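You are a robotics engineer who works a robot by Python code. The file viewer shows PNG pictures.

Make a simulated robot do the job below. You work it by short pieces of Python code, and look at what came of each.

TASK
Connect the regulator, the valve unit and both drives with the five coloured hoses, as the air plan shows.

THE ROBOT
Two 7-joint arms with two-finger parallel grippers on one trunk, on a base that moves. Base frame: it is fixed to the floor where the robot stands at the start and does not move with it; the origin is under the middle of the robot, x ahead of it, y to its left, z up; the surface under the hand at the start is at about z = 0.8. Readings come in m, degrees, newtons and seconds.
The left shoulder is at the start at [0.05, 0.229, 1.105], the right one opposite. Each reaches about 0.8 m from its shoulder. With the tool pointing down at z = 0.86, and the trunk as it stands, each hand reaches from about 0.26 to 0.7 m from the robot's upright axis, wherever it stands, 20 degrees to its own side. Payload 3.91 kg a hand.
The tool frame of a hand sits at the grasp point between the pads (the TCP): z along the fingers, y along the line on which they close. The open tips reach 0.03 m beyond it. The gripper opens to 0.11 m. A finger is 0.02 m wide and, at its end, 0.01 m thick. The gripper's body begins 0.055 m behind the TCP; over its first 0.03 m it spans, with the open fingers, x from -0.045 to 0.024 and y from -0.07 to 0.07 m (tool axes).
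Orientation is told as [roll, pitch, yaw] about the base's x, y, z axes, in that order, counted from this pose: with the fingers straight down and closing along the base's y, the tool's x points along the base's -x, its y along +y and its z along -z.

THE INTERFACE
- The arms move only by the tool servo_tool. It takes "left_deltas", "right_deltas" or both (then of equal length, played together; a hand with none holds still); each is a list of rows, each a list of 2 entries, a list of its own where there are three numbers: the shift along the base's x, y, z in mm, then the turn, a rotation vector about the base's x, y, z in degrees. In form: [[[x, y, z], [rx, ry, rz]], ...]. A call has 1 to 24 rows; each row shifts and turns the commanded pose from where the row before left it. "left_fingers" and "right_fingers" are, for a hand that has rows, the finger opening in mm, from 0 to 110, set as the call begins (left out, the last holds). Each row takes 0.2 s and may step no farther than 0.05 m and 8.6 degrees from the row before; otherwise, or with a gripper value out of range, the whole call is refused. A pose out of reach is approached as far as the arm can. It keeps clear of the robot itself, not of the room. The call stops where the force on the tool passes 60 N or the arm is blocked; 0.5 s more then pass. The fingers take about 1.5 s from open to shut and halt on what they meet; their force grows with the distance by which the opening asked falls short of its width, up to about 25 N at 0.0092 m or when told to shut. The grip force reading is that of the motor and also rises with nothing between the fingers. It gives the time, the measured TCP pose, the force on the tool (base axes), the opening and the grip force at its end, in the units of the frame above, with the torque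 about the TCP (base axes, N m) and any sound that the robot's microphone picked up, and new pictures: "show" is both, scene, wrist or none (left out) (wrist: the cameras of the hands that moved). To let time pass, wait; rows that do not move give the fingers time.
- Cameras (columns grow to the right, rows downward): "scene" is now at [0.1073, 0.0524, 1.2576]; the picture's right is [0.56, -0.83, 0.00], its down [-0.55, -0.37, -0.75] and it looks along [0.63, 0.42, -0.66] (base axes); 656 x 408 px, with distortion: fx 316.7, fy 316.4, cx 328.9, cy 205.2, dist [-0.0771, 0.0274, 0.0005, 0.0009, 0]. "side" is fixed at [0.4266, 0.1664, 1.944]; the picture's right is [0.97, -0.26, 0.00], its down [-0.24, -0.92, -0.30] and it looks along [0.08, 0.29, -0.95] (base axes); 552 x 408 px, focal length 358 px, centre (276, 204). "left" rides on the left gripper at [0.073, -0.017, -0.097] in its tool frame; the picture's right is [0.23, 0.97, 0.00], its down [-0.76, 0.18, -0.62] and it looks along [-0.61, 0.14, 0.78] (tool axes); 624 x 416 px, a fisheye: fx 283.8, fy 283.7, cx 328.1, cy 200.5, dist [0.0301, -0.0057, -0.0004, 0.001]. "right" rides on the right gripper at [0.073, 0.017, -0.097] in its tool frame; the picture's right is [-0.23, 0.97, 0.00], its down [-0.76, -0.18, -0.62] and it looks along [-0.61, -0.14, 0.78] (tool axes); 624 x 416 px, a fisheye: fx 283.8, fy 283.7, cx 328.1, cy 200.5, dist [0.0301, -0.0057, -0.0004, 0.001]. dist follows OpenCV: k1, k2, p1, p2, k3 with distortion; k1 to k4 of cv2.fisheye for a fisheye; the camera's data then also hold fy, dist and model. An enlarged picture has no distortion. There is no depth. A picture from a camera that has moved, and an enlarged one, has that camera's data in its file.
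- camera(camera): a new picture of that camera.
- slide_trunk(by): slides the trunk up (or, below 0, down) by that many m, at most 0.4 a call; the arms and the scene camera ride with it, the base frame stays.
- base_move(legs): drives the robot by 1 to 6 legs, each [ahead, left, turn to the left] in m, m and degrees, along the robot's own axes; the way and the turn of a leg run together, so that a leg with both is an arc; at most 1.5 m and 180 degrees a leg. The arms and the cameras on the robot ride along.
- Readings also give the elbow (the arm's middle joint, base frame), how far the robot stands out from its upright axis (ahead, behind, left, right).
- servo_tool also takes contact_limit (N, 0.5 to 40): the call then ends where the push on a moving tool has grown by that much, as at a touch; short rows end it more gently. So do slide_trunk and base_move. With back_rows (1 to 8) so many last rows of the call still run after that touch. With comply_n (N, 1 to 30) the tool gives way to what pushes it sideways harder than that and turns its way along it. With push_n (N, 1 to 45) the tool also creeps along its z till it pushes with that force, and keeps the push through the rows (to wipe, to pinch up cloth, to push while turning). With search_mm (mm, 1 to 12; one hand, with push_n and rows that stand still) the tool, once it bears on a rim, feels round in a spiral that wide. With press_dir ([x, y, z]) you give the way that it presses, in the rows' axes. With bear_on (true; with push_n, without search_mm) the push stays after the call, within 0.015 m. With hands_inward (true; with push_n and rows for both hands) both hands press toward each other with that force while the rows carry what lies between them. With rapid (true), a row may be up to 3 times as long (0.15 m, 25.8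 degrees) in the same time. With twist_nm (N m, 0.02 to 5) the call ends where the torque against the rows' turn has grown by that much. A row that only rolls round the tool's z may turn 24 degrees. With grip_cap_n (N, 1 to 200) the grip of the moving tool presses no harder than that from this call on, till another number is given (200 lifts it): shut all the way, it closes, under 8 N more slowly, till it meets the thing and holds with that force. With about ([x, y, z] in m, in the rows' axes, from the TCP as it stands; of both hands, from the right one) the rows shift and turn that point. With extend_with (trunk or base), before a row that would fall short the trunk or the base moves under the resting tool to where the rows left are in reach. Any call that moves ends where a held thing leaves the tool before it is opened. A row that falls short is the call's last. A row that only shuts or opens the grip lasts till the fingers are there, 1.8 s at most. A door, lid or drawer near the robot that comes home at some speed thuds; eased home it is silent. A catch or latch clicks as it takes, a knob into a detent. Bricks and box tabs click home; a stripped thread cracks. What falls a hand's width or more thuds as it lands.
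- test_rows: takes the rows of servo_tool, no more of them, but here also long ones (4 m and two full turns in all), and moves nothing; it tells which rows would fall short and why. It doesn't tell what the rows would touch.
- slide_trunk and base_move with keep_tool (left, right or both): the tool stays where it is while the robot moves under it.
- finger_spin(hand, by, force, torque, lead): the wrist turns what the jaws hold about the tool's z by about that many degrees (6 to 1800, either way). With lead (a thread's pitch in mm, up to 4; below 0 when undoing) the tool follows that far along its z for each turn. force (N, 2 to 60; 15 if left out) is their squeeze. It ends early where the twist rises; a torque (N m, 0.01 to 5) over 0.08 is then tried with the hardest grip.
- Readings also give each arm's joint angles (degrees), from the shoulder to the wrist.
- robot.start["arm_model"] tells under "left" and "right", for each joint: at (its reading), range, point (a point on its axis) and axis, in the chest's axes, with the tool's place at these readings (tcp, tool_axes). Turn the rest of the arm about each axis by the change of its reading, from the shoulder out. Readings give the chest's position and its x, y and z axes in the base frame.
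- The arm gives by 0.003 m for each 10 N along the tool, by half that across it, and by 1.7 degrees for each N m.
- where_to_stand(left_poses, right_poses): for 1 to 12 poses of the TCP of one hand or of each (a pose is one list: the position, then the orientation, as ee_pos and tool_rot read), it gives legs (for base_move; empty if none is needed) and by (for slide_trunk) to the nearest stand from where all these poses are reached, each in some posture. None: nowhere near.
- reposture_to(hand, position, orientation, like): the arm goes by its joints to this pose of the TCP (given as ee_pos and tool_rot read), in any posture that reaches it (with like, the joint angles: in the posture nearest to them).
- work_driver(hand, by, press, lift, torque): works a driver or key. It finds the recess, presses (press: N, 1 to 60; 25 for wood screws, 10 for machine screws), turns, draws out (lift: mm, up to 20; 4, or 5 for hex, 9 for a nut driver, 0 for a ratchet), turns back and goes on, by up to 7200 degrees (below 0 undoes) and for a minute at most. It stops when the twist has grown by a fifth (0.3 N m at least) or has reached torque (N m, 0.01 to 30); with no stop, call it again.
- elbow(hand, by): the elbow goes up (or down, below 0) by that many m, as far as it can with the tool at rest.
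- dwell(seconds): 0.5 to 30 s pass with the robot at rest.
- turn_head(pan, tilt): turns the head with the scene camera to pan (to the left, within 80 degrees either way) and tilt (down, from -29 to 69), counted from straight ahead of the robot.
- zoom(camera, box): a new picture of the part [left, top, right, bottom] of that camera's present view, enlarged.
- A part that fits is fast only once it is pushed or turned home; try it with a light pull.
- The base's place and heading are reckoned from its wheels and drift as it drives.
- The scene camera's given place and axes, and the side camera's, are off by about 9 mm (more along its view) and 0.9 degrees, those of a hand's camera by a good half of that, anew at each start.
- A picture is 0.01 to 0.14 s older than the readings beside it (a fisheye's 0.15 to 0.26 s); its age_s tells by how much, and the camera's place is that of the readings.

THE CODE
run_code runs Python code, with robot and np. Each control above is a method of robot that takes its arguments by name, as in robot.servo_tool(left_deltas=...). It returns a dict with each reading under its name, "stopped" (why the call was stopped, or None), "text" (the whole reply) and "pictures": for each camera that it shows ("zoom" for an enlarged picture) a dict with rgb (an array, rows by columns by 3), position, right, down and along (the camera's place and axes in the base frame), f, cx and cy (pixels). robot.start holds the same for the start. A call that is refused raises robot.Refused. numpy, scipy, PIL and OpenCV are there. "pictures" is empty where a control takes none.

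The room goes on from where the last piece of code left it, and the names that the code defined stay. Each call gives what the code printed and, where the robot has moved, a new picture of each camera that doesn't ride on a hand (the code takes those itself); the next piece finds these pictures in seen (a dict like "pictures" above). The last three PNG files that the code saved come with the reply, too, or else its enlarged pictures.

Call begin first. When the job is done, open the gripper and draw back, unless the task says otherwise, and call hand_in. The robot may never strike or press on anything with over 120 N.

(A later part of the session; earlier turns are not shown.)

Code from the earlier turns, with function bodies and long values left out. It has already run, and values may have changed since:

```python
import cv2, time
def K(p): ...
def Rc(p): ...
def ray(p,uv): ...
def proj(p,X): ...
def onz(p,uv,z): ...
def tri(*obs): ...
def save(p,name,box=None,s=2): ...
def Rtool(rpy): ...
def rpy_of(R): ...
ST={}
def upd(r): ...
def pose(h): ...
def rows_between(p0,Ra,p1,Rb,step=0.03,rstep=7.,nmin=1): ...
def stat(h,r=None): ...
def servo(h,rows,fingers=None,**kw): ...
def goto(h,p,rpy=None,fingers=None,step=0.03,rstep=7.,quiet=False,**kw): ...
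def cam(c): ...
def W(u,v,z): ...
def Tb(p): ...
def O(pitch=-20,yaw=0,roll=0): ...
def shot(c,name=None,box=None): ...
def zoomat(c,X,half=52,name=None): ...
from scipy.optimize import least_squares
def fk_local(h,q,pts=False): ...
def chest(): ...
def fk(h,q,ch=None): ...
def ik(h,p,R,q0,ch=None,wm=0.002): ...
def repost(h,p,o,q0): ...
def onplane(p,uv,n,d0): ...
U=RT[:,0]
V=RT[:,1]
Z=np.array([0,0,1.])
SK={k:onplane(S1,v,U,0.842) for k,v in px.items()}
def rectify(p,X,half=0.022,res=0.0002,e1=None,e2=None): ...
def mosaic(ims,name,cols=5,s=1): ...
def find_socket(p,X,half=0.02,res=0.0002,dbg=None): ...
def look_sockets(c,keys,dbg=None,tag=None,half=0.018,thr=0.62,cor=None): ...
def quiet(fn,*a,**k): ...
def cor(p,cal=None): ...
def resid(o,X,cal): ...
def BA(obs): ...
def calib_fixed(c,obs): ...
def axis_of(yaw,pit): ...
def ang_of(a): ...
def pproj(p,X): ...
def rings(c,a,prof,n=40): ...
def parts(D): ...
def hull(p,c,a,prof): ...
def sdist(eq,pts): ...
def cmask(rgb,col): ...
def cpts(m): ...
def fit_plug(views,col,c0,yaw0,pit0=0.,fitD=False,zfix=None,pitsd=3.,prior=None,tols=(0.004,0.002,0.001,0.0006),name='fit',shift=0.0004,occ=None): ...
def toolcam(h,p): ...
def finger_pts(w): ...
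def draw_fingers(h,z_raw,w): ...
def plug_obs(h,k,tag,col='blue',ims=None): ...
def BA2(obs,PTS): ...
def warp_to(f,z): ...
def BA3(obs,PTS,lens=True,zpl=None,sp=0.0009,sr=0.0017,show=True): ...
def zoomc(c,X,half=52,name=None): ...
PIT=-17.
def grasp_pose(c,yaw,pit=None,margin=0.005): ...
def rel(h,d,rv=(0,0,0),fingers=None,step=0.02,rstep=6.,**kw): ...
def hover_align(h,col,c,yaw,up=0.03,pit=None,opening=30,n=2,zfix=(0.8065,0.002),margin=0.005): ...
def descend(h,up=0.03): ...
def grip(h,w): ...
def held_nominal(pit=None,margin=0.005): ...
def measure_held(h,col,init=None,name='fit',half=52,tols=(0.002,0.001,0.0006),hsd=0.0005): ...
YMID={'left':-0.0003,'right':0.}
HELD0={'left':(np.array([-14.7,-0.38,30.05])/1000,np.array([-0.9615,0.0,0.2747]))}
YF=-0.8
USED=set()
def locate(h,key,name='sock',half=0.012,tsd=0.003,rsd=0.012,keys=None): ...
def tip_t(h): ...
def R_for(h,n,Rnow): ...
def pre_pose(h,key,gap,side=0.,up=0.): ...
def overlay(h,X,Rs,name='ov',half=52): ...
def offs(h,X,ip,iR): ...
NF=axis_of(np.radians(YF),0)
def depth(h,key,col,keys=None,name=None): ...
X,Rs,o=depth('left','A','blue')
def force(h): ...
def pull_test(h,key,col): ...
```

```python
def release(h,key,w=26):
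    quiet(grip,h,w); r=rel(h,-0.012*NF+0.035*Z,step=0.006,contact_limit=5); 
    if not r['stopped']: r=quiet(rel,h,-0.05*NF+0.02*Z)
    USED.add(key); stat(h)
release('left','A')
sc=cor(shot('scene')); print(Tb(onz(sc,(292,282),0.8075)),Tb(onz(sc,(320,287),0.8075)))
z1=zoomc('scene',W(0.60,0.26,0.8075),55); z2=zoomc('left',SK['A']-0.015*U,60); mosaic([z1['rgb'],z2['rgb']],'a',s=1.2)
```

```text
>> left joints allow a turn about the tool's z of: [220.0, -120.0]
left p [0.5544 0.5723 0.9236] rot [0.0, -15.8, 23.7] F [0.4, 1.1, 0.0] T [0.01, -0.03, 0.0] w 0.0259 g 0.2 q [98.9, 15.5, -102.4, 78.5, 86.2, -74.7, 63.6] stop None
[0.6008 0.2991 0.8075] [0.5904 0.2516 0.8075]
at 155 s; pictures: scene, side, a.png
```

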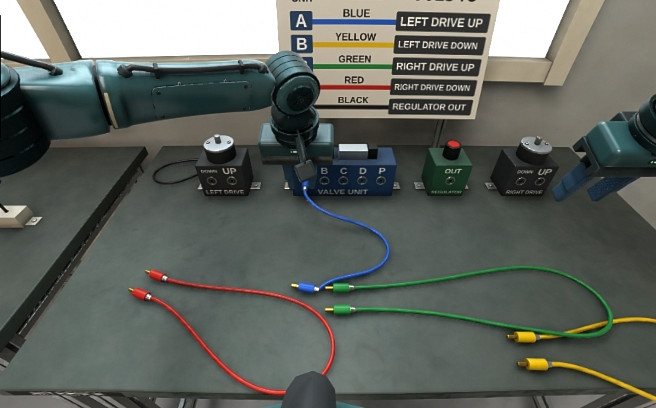

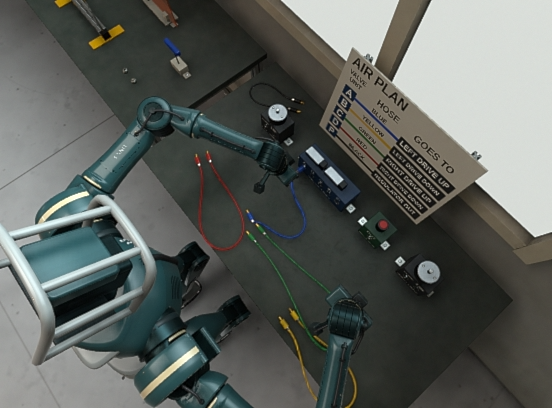

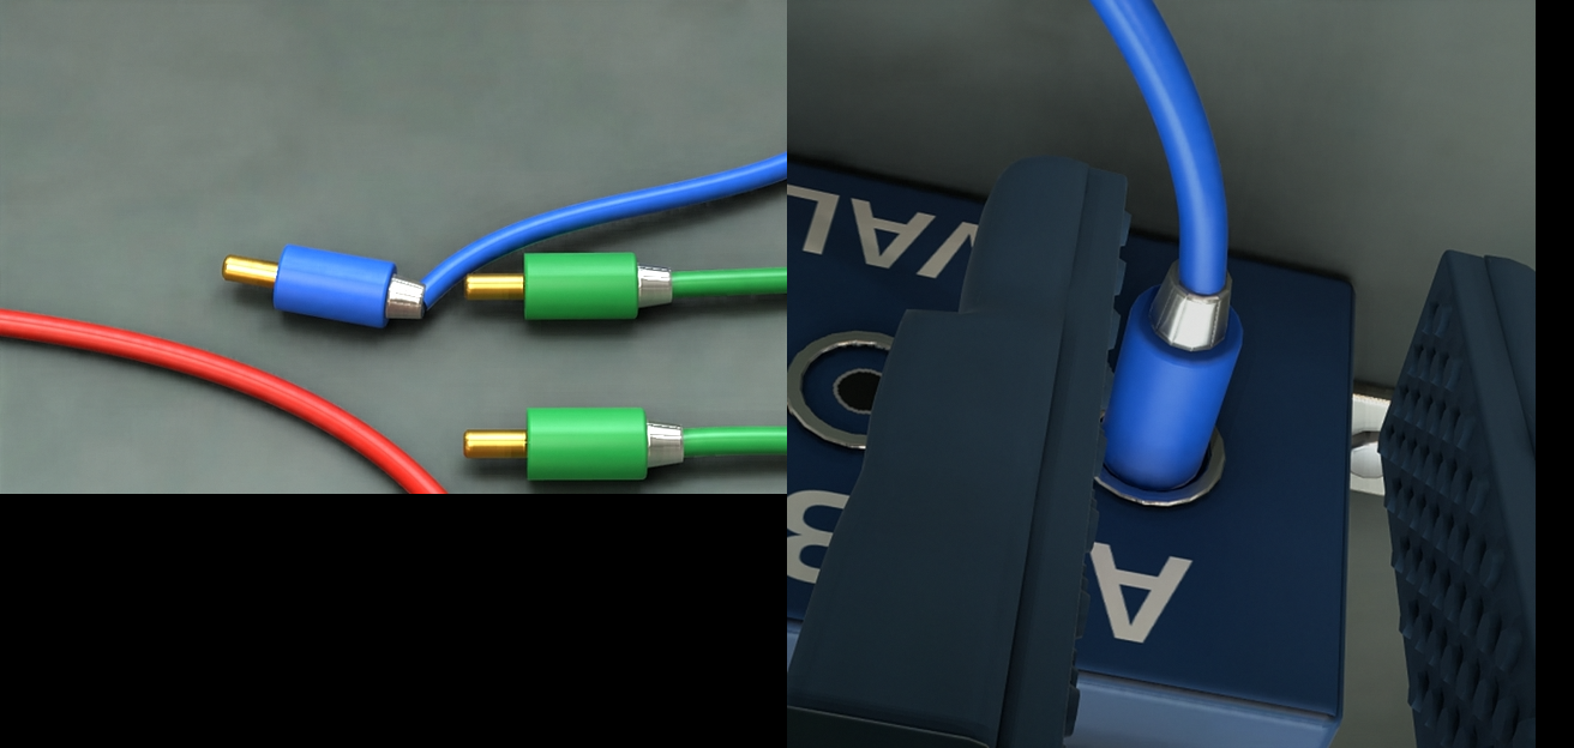

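```python
def plug_from(p,tip,nut,z=0.8075):
    a=onz(p,tip,z); b=onz(p,nut,z); d=(a-b)/np.linalg.norm(a-b); print('len',np.linalg.norm(a-b)); return (a+b)/2+d*(0.0235-0.013),ang_of(d)[0]
cb,yb=plug_from(z1,(222/1.2,266/1.2),(425/1.2,301/1.2)); print(Tb(cb),yb)
p,o=grasp_pose(cb,yb); 
print(robot.test_rows(left_deltas=rows_between(*pose('left'),p+[0,0,0.06],Rtool(o),0.05,8)+[[[0,0,-30],[0,0,0]]]*2)['text'])
quiet(goto,'left',p+[0,0,0.07],o,fingers=26)
cb,yb=hover_align('left','blue',cb,yb,zfix=(0.8075,0.001),opening=26)
descend('left')
z1=zoomc('left',cb,62); z2=zoomc('scene',cb,50); mosaic([z1['rgb'],z2['rgb']],'a')
```

```text
len 0.049086740658340386
[0.5919 0.2871 0.8075] 78.01614767405013
every row is in reach
>> left joints allow a turn about the tool's z of: [330.0, 0.0]
plug face [0.5931 0.2847 0.8071] yaw,pitch 77.9 1.1 D [ 7.5 26.   2.9 13. ] shifts [ 0. -0.] n [(209, 53)]
corr [-0.0801 -2.4393 -1.7668] [-0.0274 -0.0778  0.0621]
plug face [0.5943 0.2838 0.8073] yaw,pitch 77.9 1.2 D [ 7.5 26.   2.9 13. ] shifts [ 0. -0.] n [(202, 52)]
corr [-0.0314 -1.2184  0.4332] [-0.0312 -0.0639  0.1085]
left p [0.4227 0.4847 0.8618] rot [0.0, -17.0, 102.8] F [0.1, 0.3, -0.2] T [-0.01, 0.04, 0.01] w 0.0259 g 0.0 q [96.8, 6.9, -107.6, 95.5, 91.0, -89.2, 165.7] stop None
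touch 0.8314 [-0.8, 0.4, -0.2]
left p [0.4231 0.4845 0.8334] rot [-0.1, -16.5, 102.9] F [0.0, 0.4, 1.1] T [0.02, -0.02, 0.0] w 0.0259 g 0.0 q [93.6, 6.6, -109.4, 94.4, 88.0, -86.8, 166.1] stop None
at 164 s; pictures: scene, side, fit.png, a.png
```

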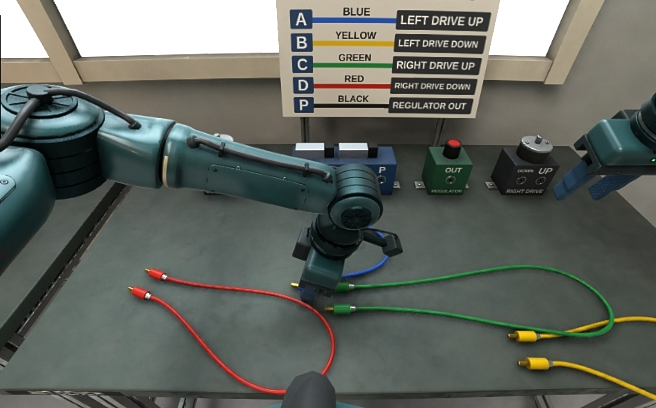

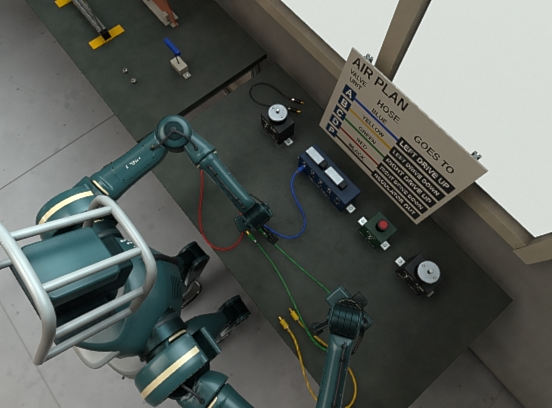

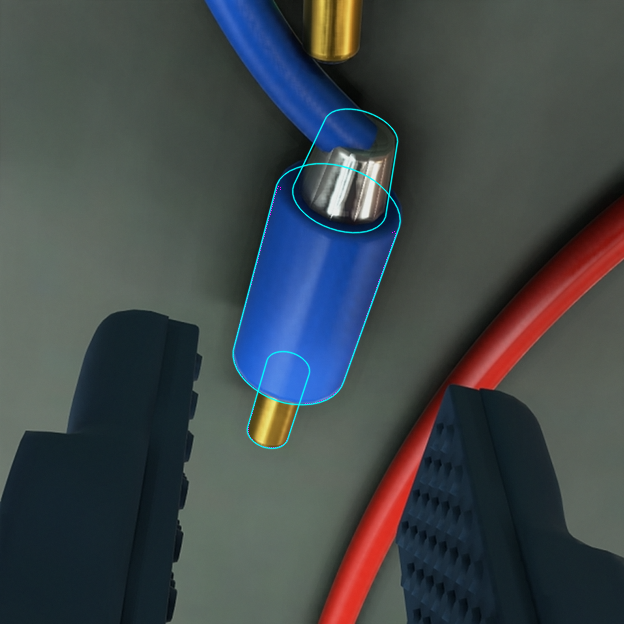

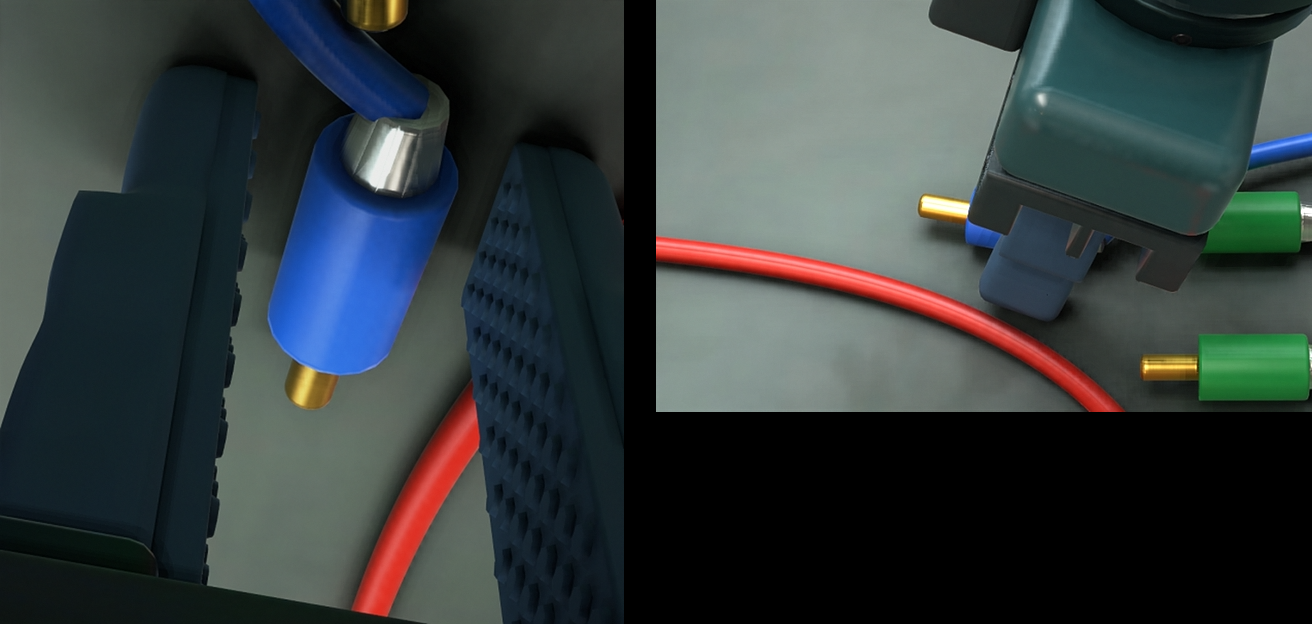

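```python
def close_lift(h,col,c,yaw,z1=None,lift=0.04):
    z1=z1 or zoomc(h,c,62)
    c_,a_,_=fit_plug([z1],col,c,yaw,0,shift=1e-5,pitsd=3.,name=None,zfix=(0.8075,0.002))
    ct=z1['iR'].T@(c_-z1['ip']); at=z1['iR'].T@a_; print('in tool',ct*1000,at); at[1]=0; at/=np.linalg.norm(at); ct[1]=YMID[h]
    HELD0[h]=(ct,at); quiet(grip,h,0); print('w',ST[h+'_gripper_width'])
    r=rel(h,[0,0,lift],step=0.007); stat(h); measure_held(h,col,HELD0[h],name='held')
close_lift('left','blue',cb,yb,z1)
quiet(goto,'left',W(0.645,0.39,0.875),O(PIT,50),step=0.012,rstep=5)
goto('left',W(0.73,0.435,0.875),O(PIT,YF),step=0.012,rstep=5)
measure_held('left','blue',name='held');
```

```text
plug face [0.5924 0.2845 0.8081] yaw,pitch 78.1 1.4 D [ 7.5 26.   2.9 13. ] shifts [-0.  0.] n [(190, 44)]
in tool [-16.9935   0.2111  30.4189] [-0.9652  0.0025  0.2614]
w 0.0137
>> left joints allow a turn about the tool's z of: [330.0, -10.0]
left p [0.4231 0.4857 0.8739] rot [-0.1, -16.5, 102.9] F [0.4, 0.8, 0.9] T [-0.04, -0.02, -0.04] w 0.0137 g 25.2 q [97.2, 7.8, -105.8, 96.1, 91.4, -90.6, 165.5] stop None
held face [-15.2244  -0.5951  29.3926] axis [-0.9775  0.0021  0.2107] tip [-27.9316  -0.5673  32.1322] yaw,pitch 77.9 4.4
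>> left joints allow a turn about the tool's z of: [230.0, -110.0]
left p [0.4787 0.7038 0.8752] rot [-0.1, -17.5, 23.8] F [-0.3, 0.4, 0.2] T [-0.02, 0.02, -0.02] w 0.0137 g 24.8 q [98.5, 39.3, -110.7, 94.2, 80.3, -64.3, 57.7] stop None
held face [-15.0572  -0.567   29.2068] axis [-0.9796  0.014   0.2004] tip [-27.7919  -0.3856  31.8117] yaw,pitch -0.4 5.9
at 172 s; pictures: scene, side, held.png
```

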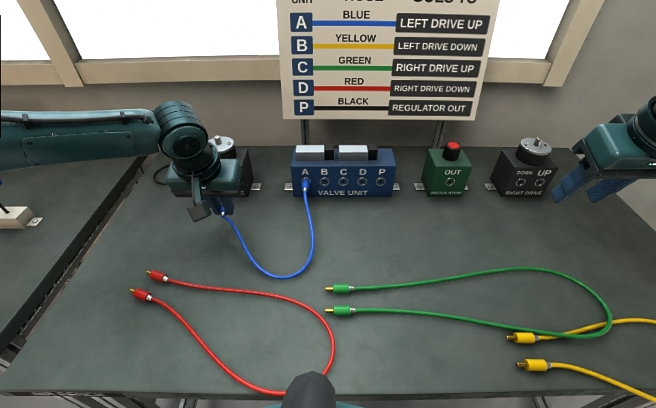

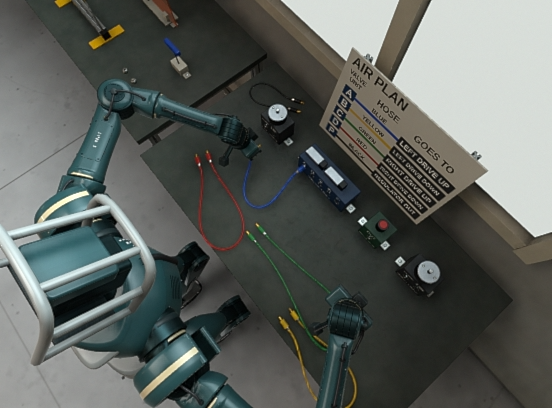

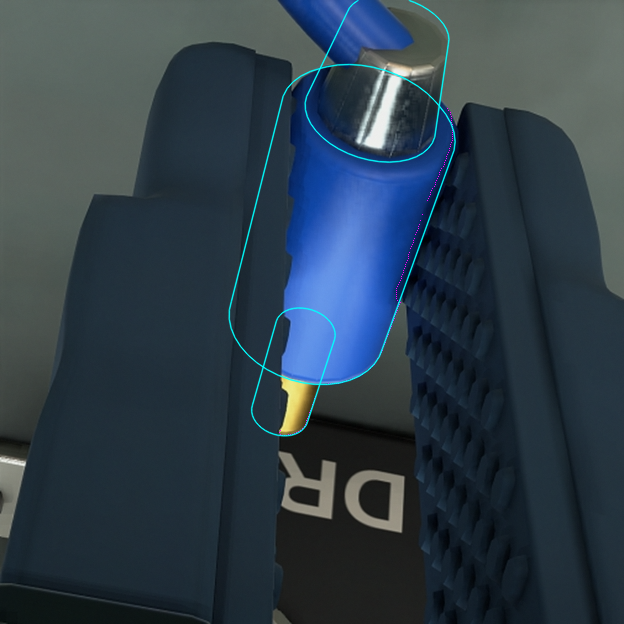

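```python
sc=cor(shot('scene')); sd_=shot('side')
for n,a,b in(('LD shaft',(218,137),(277.5,109)),('RD shaft',(537,140),(430,271)),('RD disc',(536,146),(428,272)),('reg knob',(453,144),(383,224))):
    print(n,Tb(onplane(sc,a,U,0.863)),Tb(tri((sc,a),(sd_,b))[0]))
def approach(h,key,col,side=None):
    side=(-0.008 if h=='left' else 0.008) if side is None else side
    p,R=pre_pose(h,key,0.013,side); r=goto(h,p,R,step=0.008,contact_limit=6)
    if r['stopped']: return None
    measure_held(h,col,name='held')
    X,Rs,ip,iR=locate(h,key); o=offs(h,X,ip,iR); print('tip->socket',Tb(o)*1000); overlay(h,X,Rs); return o
o=approach('left','LU','blue')
```

```text
LD shaft [0.863  0.4599 0.939 ] [0.872  0.4623 0.9336]
RD shaft [ 0.863  -0.2097  0.9291] [ 0.8686 -0.212   0.9266]
RD disc [ 0.863  -0.214   0.9142] [ 0.8667 -0.2134  0.9135]
reg knob [ 0.863  -0.0287  0.9182] [ 0.8688 -0.0302  0.9152]
>> left joints allow a turn about the tool's z of: [210.0, -130.0]
left p [0.5268 0.7249 0.8713] rot [-0.1, -11.1, 23.8] F [0.8, -0.6, -0.1] T [0.0, -0.01, 0.0] w 0.0137 g 25.3 q [96.5, 29.6, -109.4, 72.2, 93.0, -68.0, 42.1] stop None
held face [-14.884   -0.5763  29.104 ] axis [-0.9803  0.0129  0.197 ] tip [-27.6284  -0.4081  31.665 ] yaw,pitch -0.4 -0.2
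locate LU shift [ 0.2 -0.5  0.3] sd [1.5 0.3 1.2] rot [-0.08  0.    0.05] {'LU': [0.0, 0.0], 'B': [0.01, -0.03]}
tip->socket [13.8467  8.5825 -0.3937]
at 174 s; pictures: scene, side, held.png, sock.png, ov.png
```

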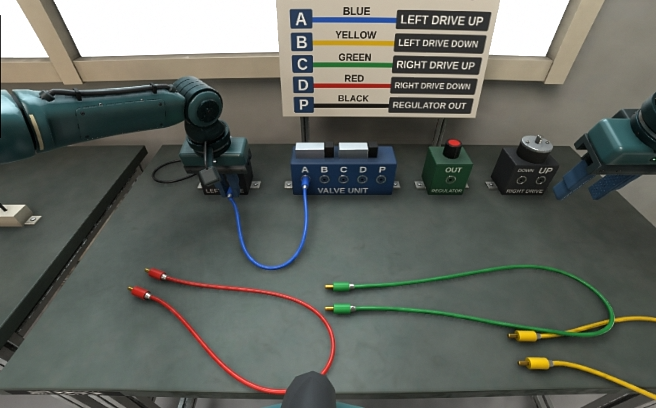

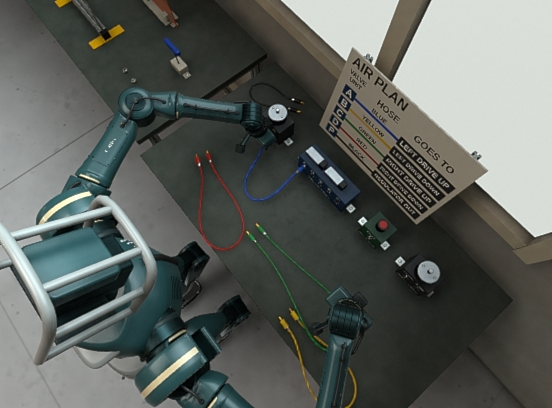

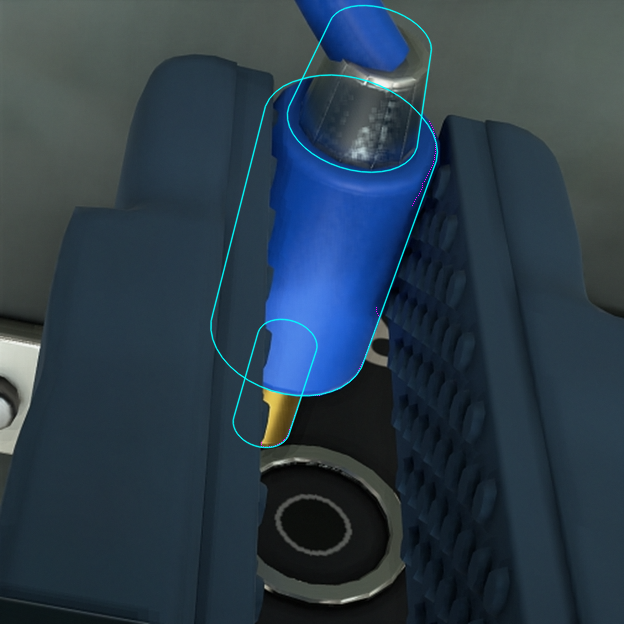

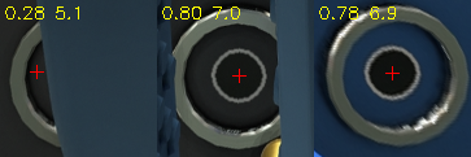

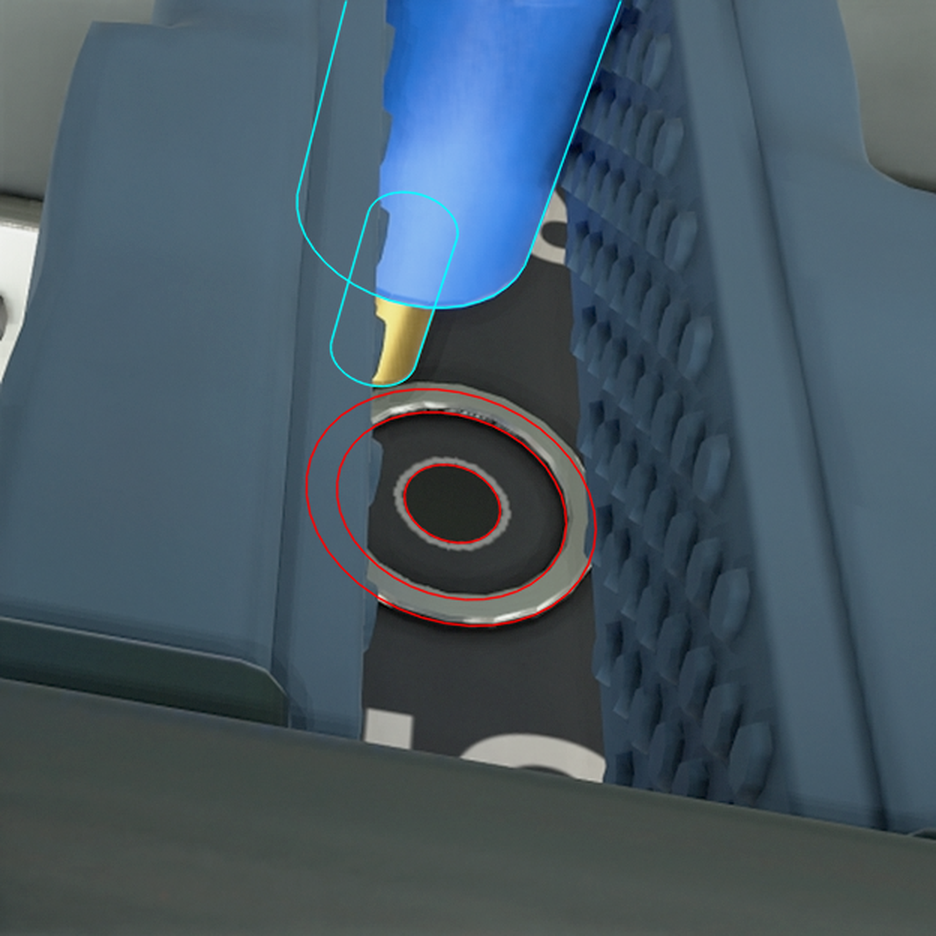

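```python
from scipy.ndimage import map_coordinates, gaussian_filter1d
def ring_fit(z,P,dbg=None):
    res=0.0001; im=rectify(z,P,0.014,res); n=im.shape[0]//2; g=np.sqrt(im[...,0].astype(float)+1)   # red channel: faces are dark there
    th=np.arange(0,360,4)*np.pi/180; rr=np.arange(70,125,0.5); pts=[]
    for t in th:
        pr=gaussian_filter1d(map_coordinates(g,[n+rr*np.sin(t),n+rr*np.cos(t)],order=1),2); d=np.gradient(pr)
        i=np.argmax(np.where((rr>72)&(rr<95),d,-9)); j=np.argmin(np.where((rr>96)&(rr<120),d,9))
        if d[i]>0.15 and d[j]<-0.15 and 15<rr[j]-rr[i]<30: pts.append((t,rr[i],rr[j]))
    if len(pts)<20: return None
    pts=np.array(pts); A=np.c_[np.ones(len(pts)),np.cos(pts[:,0]),np.sin(pts[:,0])]; m=(pts[:,1]+pts[:,2])/2
    s=least_squares(lambda x:A@x-m,[np.median(m),0,0],loss='cauchy',f_scale=0.7); inl=np.abs(s.fun)<1.5
    if dbg is not None:
        im=im.copy()
        for (t,a,b),k in zip(pts,inl):
            for r in(a,b): cv2.circle(im,(int(round(n+r*np.cos(t))),int(round(n+r*np.sin(t)))),1,(0,255,0) if k else (255,0,0),-1)
        cv2.putText(im,'%.2f'%(s.x[0]/10),(3,14),0,0.5,(255,255,0),1); dbg.append(im)
    return s.x[0]*res,s.x[1:]*res,int(inl.sum())
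def ring_at(h,X,dbg=None):
    z=zoomc(h,X,52); q,v,dia,P=find_socket(z,X,0.010); return (ring_fit(z,P,dbg) if v>0.7 else None),P,z
dbg=[]
X,Rs,ip,iR=locate('left','LU',name=None); print('LU',ring_at('left',X,dbg)[0])
quiet(goto,'right',W(0.70,0.10,0.93),O(-17,0)); quiet(goto,'right',W(0.775,0.135,0.875),O(-13,0),fingers=110)
for k in('P','D','C'):
    X,Rs,ip,iR=locate('right',k,name=None,tsd=0.005); print(k,ring_at('right',X,dbg)[0])
mosaic(dbg,'a')
quiet(goto,'right',W(0.62,-0.10,1.0),O(-17,0))
```

```text
locate LU shift [ 0.2 -0.5  0.3] sd [1.5 0.3 1.2] rot [-0.08  0.    0.05] {'LU': [0.0, 0.0], 'B': [0.01, -0.03]}
LU (np.float64(0.009559490884426133), array([-0.0001,  0.0003]), 49)
locate P shift [-1.1 -0.1  2.1] sd [0.3 0.1 0.3] rot [ 0.26 -0.    0.56] {'C': [0.01, 0.01], 'D': [-0.04, 0.01], 'P': [0.04, -0.02], 'OUT': [-0.4, 0.18]}
P (np.float64(0.009477237757529629), array([0.0001, 0.0003]), 89)
locate D shift [-1.5 -0.1  2.2] sd [0.3 0.1 0.2] rot [ 0.26 -0.    0.56] {'C': [0.0, 0.01], 'D': [-0.04, 0.01], 'P': [0.04, -0.02], 'OUT': [-0.41, 0.17]}
D (np.float64(0.009450918750824693), array([-0.    ,  0.0003]), 90)
locate C shift [-1.7 -0.   2.3] sd [0.4 0.1 0.3] rot [-0.06  0.    0.12] {'C': [-0.01, 0.0], 'D': [0.02, -0.0], 'P': [-0.0, -0.0]}
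C (np.float64(0.009421414191915249), array([-0.0001,  0.0003]), 81)
at 181 s; pictures: scene, side, a.png
```

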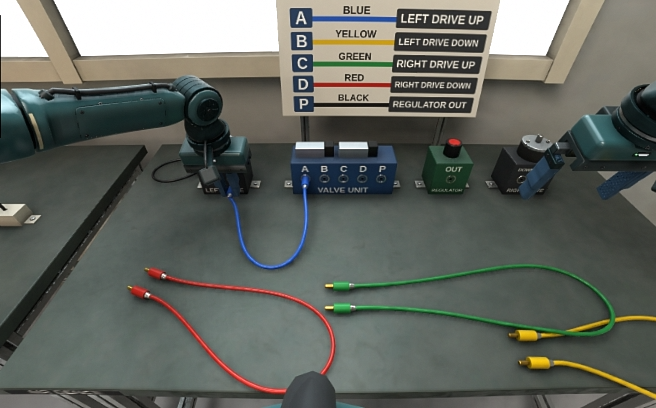

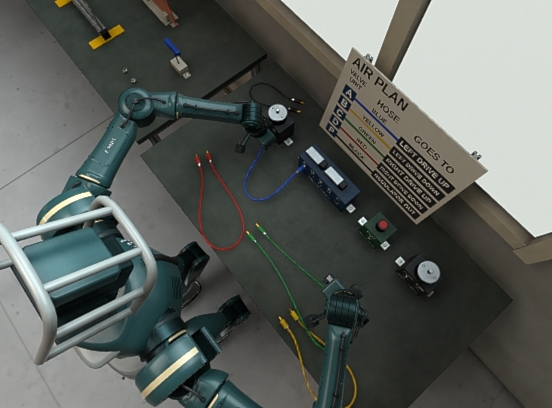

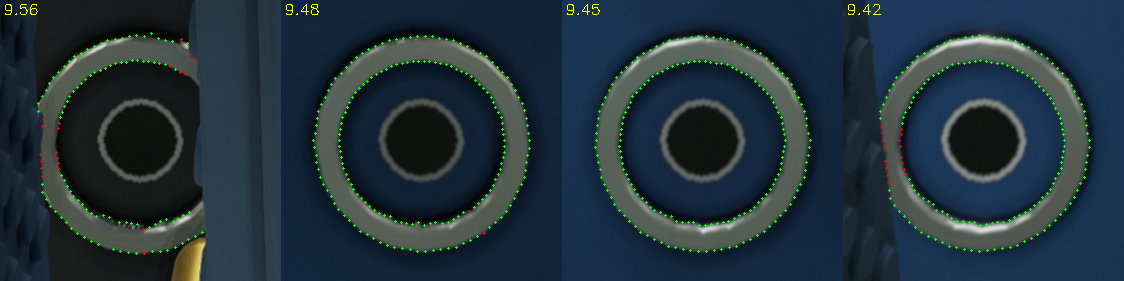

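```python
RRING=0.00946
def ring_center(z,P,dbg=None):
    res=0.0001; P=P.copy(); ninl=0
    for it in range(2):
        im=rectify(z,P,0.016,res); n=im.shape[0]//2; g=np.sqrt(im[...,0].astype(float)+1)
        th=np.arange(0,360,3)*np.pi/180; rr=np.arange(55,140,0.5); pts=[]
        for t in th:
            pr=gaussian_filter1d(map_coordinates(g,[n+rr*np.sin(t),n+rr*np.cos(t)],order=1),2); d=np.gradient(pr)
            best=None
            for wd in range(38,54,2):
                sc=np.minimum(d[:-wd],-d[wd:]); i=np.argmax(sc)
                if best is None or sc[i]>best[0]: best=(sc[i],i,i+wd)
            if best[0]>0.12: pts.append((t,(rr[best[1]]+rr[best[2]])/2))
        if len(pts)<12: return None,0
        pts=np.array(pts); xy=np.c_[pts[:,1]*np.cos(pts[:,0]),pts[:,1]*np.sin(pts[:,0])]
        gx,gy=np.meshgrid(np.arange(-35,36),np.arange(-35,36)); e=np.hypot(xy[:,0,None,None]-gx,xy[:,1,None,None]-gy)-RRING/res
        sc=np.exp(-e**2/4).sum(0); k=np.unravel_index(np.argmax(sc),sc.shape)
        s=least_squares(lambda c:np.hypot(*(xy-c).T)-RRING/res,[gx[k],gy[k]],loss='cauchy',f_scale=0.8); inl=np.abs(s.fun)<2; ninl=int(inl.sum())
        P=P+s.x[0]*res*(-V)+s.x[1]*res*(-Z)
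    if dbg is not None:
        im=im.copy()
        for q,k in zip(xy,inl): cv2.circle(im,(int(round(n+q[0])),int(round(n+q[1]))),1,(0,255,0) if k else (255,0,0),-1)
        dbg.append(im)
    return P+0.0003*Z,ninl
def range_by_ring(h,X,ip,iR,sdp=0.0015):
    rf,P,z=ring_at(h,X)
    if rf is None or rf[2]<30: print('no ring'); return offs(h,X,ip,iR)
    d=P-z['position']; L=np.linalg.norm(d); dl=L*(RRING/rf[0]-1); w=sdp**2/(sdp**2+0.0008**2)
    X2=P+d/L*dl*w; o=offs(h,X2,z['ip'],z['iR']); print('ring r %.2f dl %.1f'%(rf[0]*1000,dl*1000),'tip->socket',Tb(o)*1000); return o
def centre(h,o,gap=0.004,n=3):
    d=o-gap*NF; quiet(rel,h,d,step=0.004); o=o-d; dbg=[]
    for i in range(n):
        f=shot(h); ip,iR=toolcam(h,f); X=ip+iR@tip_t(h)+o; z=zoomc(h,X,52); P,ni=ring_center(z,X,dbg)
        if P is None or ni<18: print('ring not seen',ni); break
        o=offs(h,P,ip,iR); lat=o-NF*(o@NF); print('ring pts',ni,'tip->socket',Tb(o)*1000); X=P
        if np.linalg.norm(lat)<0.0005 or i==n-1: break
        quiet(rel,h,lat*0.8); o=o-lat*0.8
    im=overlay(h,X,np.eye(3),None); mosaic([im]+dbg,'centre',cols=4)
    return o
X,Rs,ip,iR=locate('left','LU',name=None); o=range_by_ring('left',X,ip,iR,0.0019)
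o=centre('left',o)
```

```text
locate LU shift [ 0.2 -0.2  0.7] sd [1.5 0.3 1.2] rot [-0.08  0.   -0.01] {'LU': [-0.0, -0.0], 'B': [0.04, -0.01]}
ring r 9.53 dl -1.4 tip->socket [13.0345  8.7989  1.0632]
ring pts 40 tip->socket [ 3.9996 -1.0827 -0.5276]
ring pts 43 tip->socket [ 4.0111 -0.548  -1.2111]
ring pts 45 tip->socket [ 4.0166  0.4498 -1.2826]
at 183 s; pictures: scene, side
```

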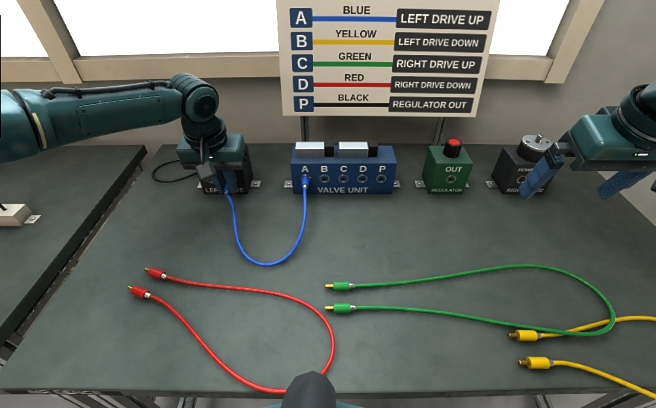

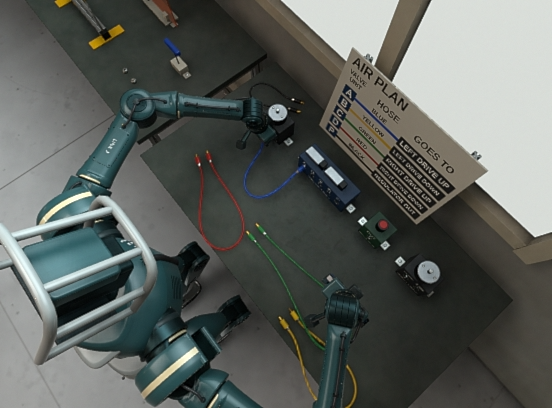

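```python
def centre(h,o,gap=0.004,n=4,tol=0.0006):
    d=o-gap*NF; quiet(rel,h,d,step=0.004); o=o-d; dbg=[]
    for i in range(n):
        f=shot(h); ip,iR=toolcam(h,f); X=ip+iR@tip_t(h)+o; z=zoomc(h,X,52); P,ni=ring_center(z,X,dbg)
        if P is None or ni<18: print('ring not seen',ni); break
        o=offs(h,P,ip,iR); lat=o-NF*(o@NF); print('ring pts',ni,'tip->socket',Tb(o)*1000,'ip',Tb(ip),'chest',ST['chest position'][2]); X=P
        if np.linalg.norm(lat)<tol or i==n-1: break
        quiet(rel,h,lat*0.8); o=o-lat*0.8
    im=overlay(h,X,np.eye(3),None); mosaic([im]+dbg[-1:],'centre',cols=2)
    return o
o=centre('left',o)
```

```text
ring pts 45 tip->socket [ 3.9996  0.4283 -0.2534] ip [0.7941 0.4412 0.8702] chest 1.0976
at 183 s; pictures: scene, side, centre.png
```

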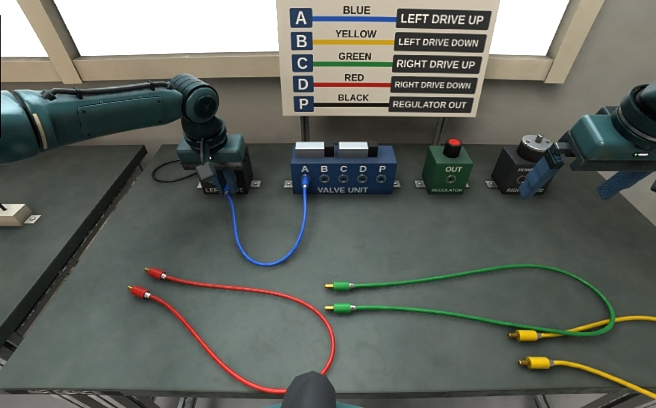

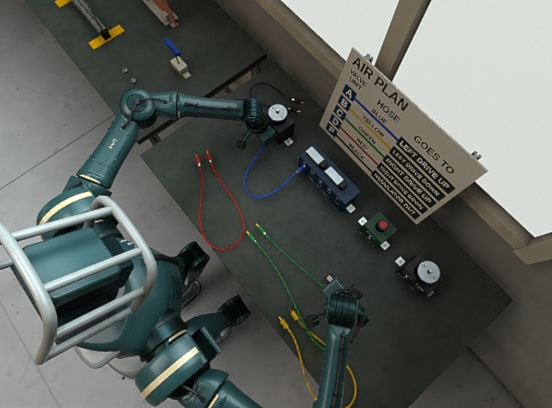

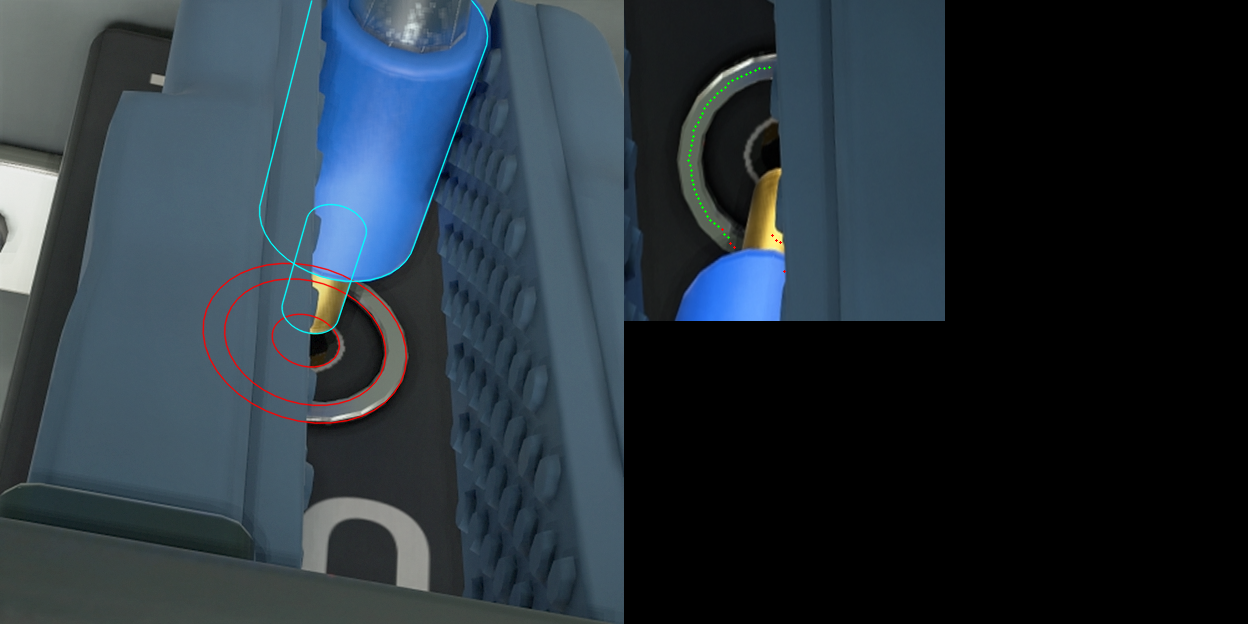

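```python
def ring_depth(h,g0,name='a'):
    "if the pin is on the socket's axis, the ring's place in the picture gives the depth"
    f=shot(h); ip,iR=toolcam(h,f); tip=ip+iR@tip_t(h); g=g0; ni=0; lat=np.nan
    for it in range(3):
        X=tip+g*NF; z=zoomc(h,X,52); P,ni=ring_center(z,X)
        if P is None: break
        d=P-z['position']; t=(tip[2]-z['position'][2])/d[2]; Q=z['position']+t*d; g=(Q-tip)@NF; lat=(Q-tip)@np.cross(Z,NF)
    print('gap by ring %.1f lat %.1f n %d'%(g*1000,lat*1000,ni),'F',Tb(ST[h+'_contact_force']).round(1)); overlay(h,tip+g*NF,np.eye(3),name); return g
p0=pose('left')[0]
r=rel('left',NF*0.012,step=0.001,contact_limit=7); stat('left'); mv=(pose('left')[0]-p0)@NF; print('moved',mv)
g=ring_depth('left',0.004-mv)
```

```text
>> left joints allow a turn about the tool's z of: [210.0, -130.0] | stopped in row 7 (left hand): the force on the tool changed by as much as was asked; the commanded pose now lies on the row's line, as far along as the tool got
left p [0.5344 0.7372 0.8705] rot [0.0, -11.2, 23.7] F [-1.0, 0.2, -0.2] T [0.0, 0.02, -0.02] w 0.0137 g 24.5 q [95.5, 28.7, -108.4, 68.1, 93.4, -68.4, 38.9] stop stopped in row 7 (left hand): the force on the tool changed by as much as was asked; the commanded pose now lies on the row's line, as far along as the tool got
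moved 0.0021060416351731553
gap by ring 3.3 lat 1.4 n 46 F [-0.8  0.6 -0.2]
at 185 s; pictures: scene, side, a.png
```

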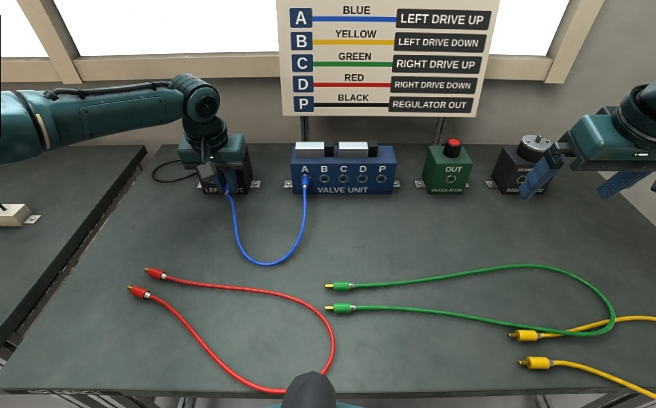

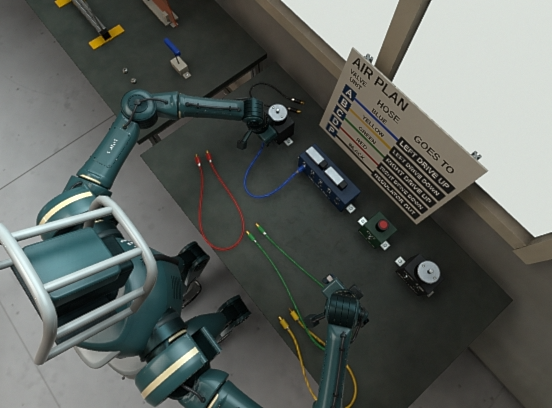

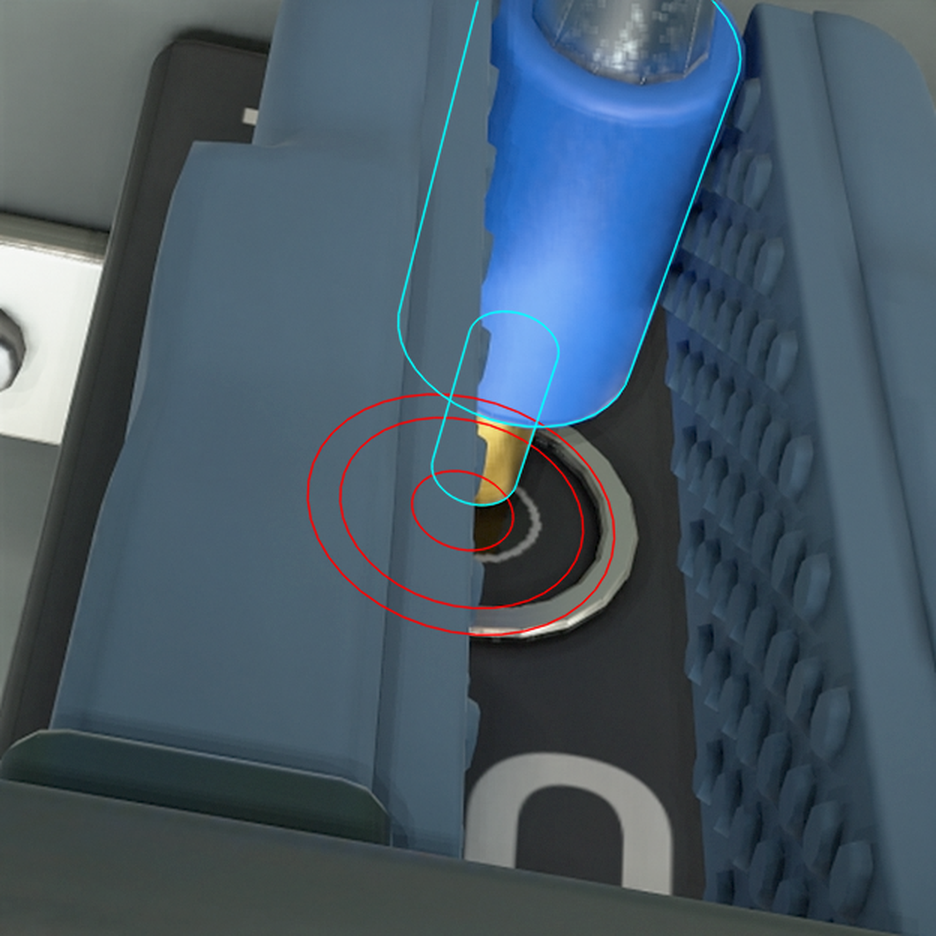

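```python
def off_at_gap(h,g):
    f=shot(h); ip,iR=toolcam(h,f); X=ip+iR@tip_t(h)+g*NF; z=zoomc(h,X,52); P,ni=ring_center(z,X); o=offs(h,P,ip,iR); print('at gap',g,'tip->socket',Tb(o)*1000,ni); return o
o=off_at_gap('left',0.0003)
quiet(rel,'left',-NF*0.002); o=o+NF*0.002
o=centre('left',o,gap=0.0023)
p0=pose('left')[0]
r=rel('left',NF*0.010,step=0.001,contact_limit=7); stat('left'); mv=(pose('left')[0]-p0)@NF; print('moved',mv)
g=ring_depth('left',0.002-mv)
```

```text
at gap 0.0003 tip->socket [0.3    0.7368 2.597 ] 44
ring pts 39 tip->socket [ 2.2998 -0.5518  0.9782] ip [0.7958 0.4423 0.8724] chest 1.0976
ring pts 40 tip->socket [ 2.3056 -0.389  -0.9562] ip [0.7952 0.4404 0.8732] chest 1.0976
ring pts 39 tip->socket [ 2.3096 -0.3787 -2.0633] ip [0.7962 0.441  0.8732] chest 1.0976
ring pts 44 tip->socket [ 2.3134  0.543  -0.3676] ip [0.7962 0.4403 0.8708] chest 1.0976
>> left joints allow a turn about the tool's z of: [210.0, -130.0] | stopped in row 5 (left hand): the force on the tool changed by as much as was asked; the commanded pose now lies on the row's line, as far along as the tool got
left p [0.5346 0.7362 0.8703] rot [0.0, -10.8, 23.9] F [-2.6, -0.3, -1.1] T [-0.02, 0.02, 0.01] w 0.0137 g 26.0 q [95.4, 28.5, -108.0, 67.5, 93.6, -69.1, 38.5] stop stopped in row 5 (left hand): the force on the tool changed by as much as was asked; the commanded pose now lies on the row's line, as far along as the tool got
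moved 0.0016551262979474296
gap by ring 2.4 lat 1.2 n 44 F [-2.5  0.8 -1.1]
at 189 s; pictures: scene, side, centre.png, a.png
```

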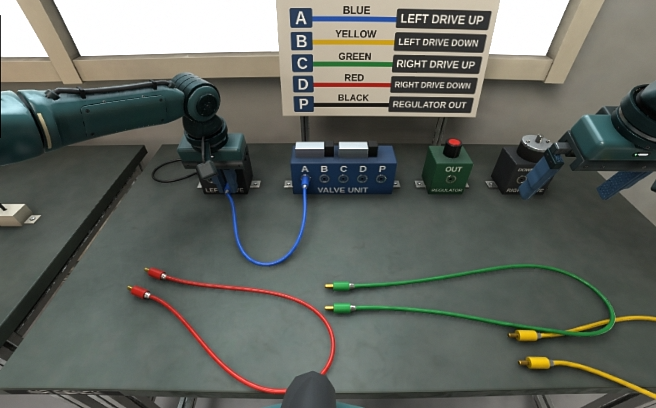

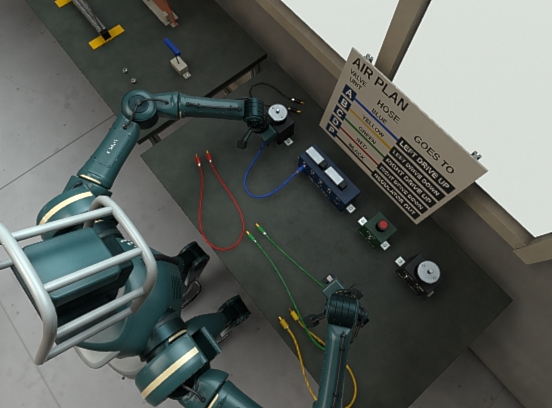

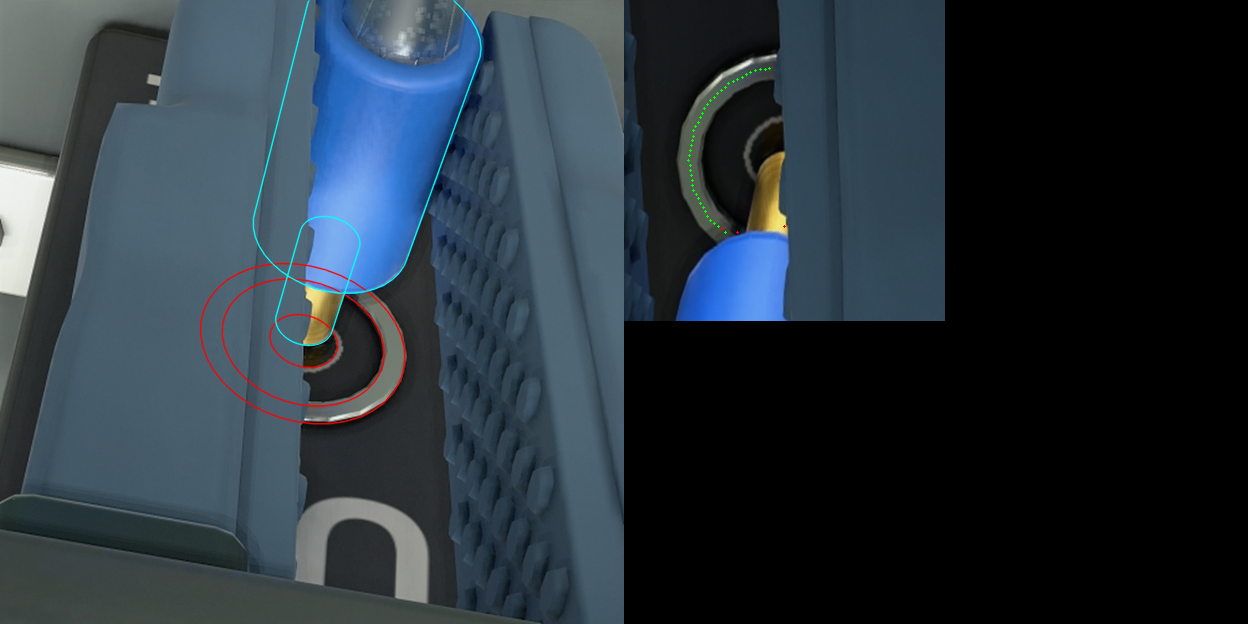

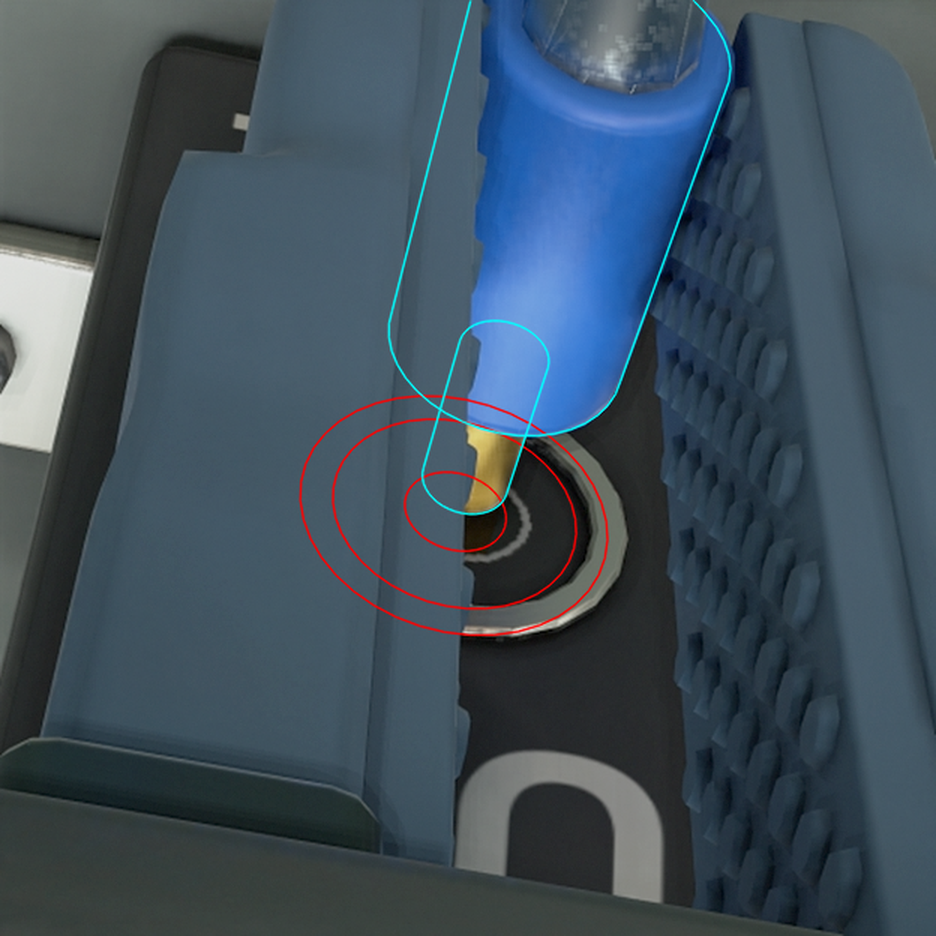

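```python
o=off_at_gap('left',0.0)
def nudge_feed(h,o,back=0.002,fwd=0.009,lim=7):
    lat=o-NF*(o@NF); z3=[0,0,0]
    quiet(servo,h,[[(-NF*back*1000).tolist(),z3],[(lat*500).tolist(),z3],[(lat*500).tolist(),z3],[z3,z3]])
    p0=pose(h)[0]; r=rel(h,NF*fwd,step=0.001,contact_limit=lim); mv=(pose(h)[0]-p0)@NF; print('moved',mv); stat(h); return back-mv
g0=nudge_feed('left',o); g=ring_depth('left',g0)
```

```text
at gap 0.0 tip->socket [0.     0.6409 2.1946] 43
>> left joints allow a turn about the tool's z of: [210.0, -130.0]
moved 0.007104247464422934
left p [0.5403 0.7386 0.873 ] rot [0.0, -11.0, 23.8] F [-2.2, -1.2, 0.6] T [-0.03, 0.06, 0.0] w 0.0137 g 24.9 q [95.1, 27.7, -107.5, 65.6, 93.7, -69.4, 37.3] stop None
gap by ring -5.5 lat -0.2 n 38 F [-2.5 -0.2  0.6]
at 192 s; pictures: scene, side, a.png
```

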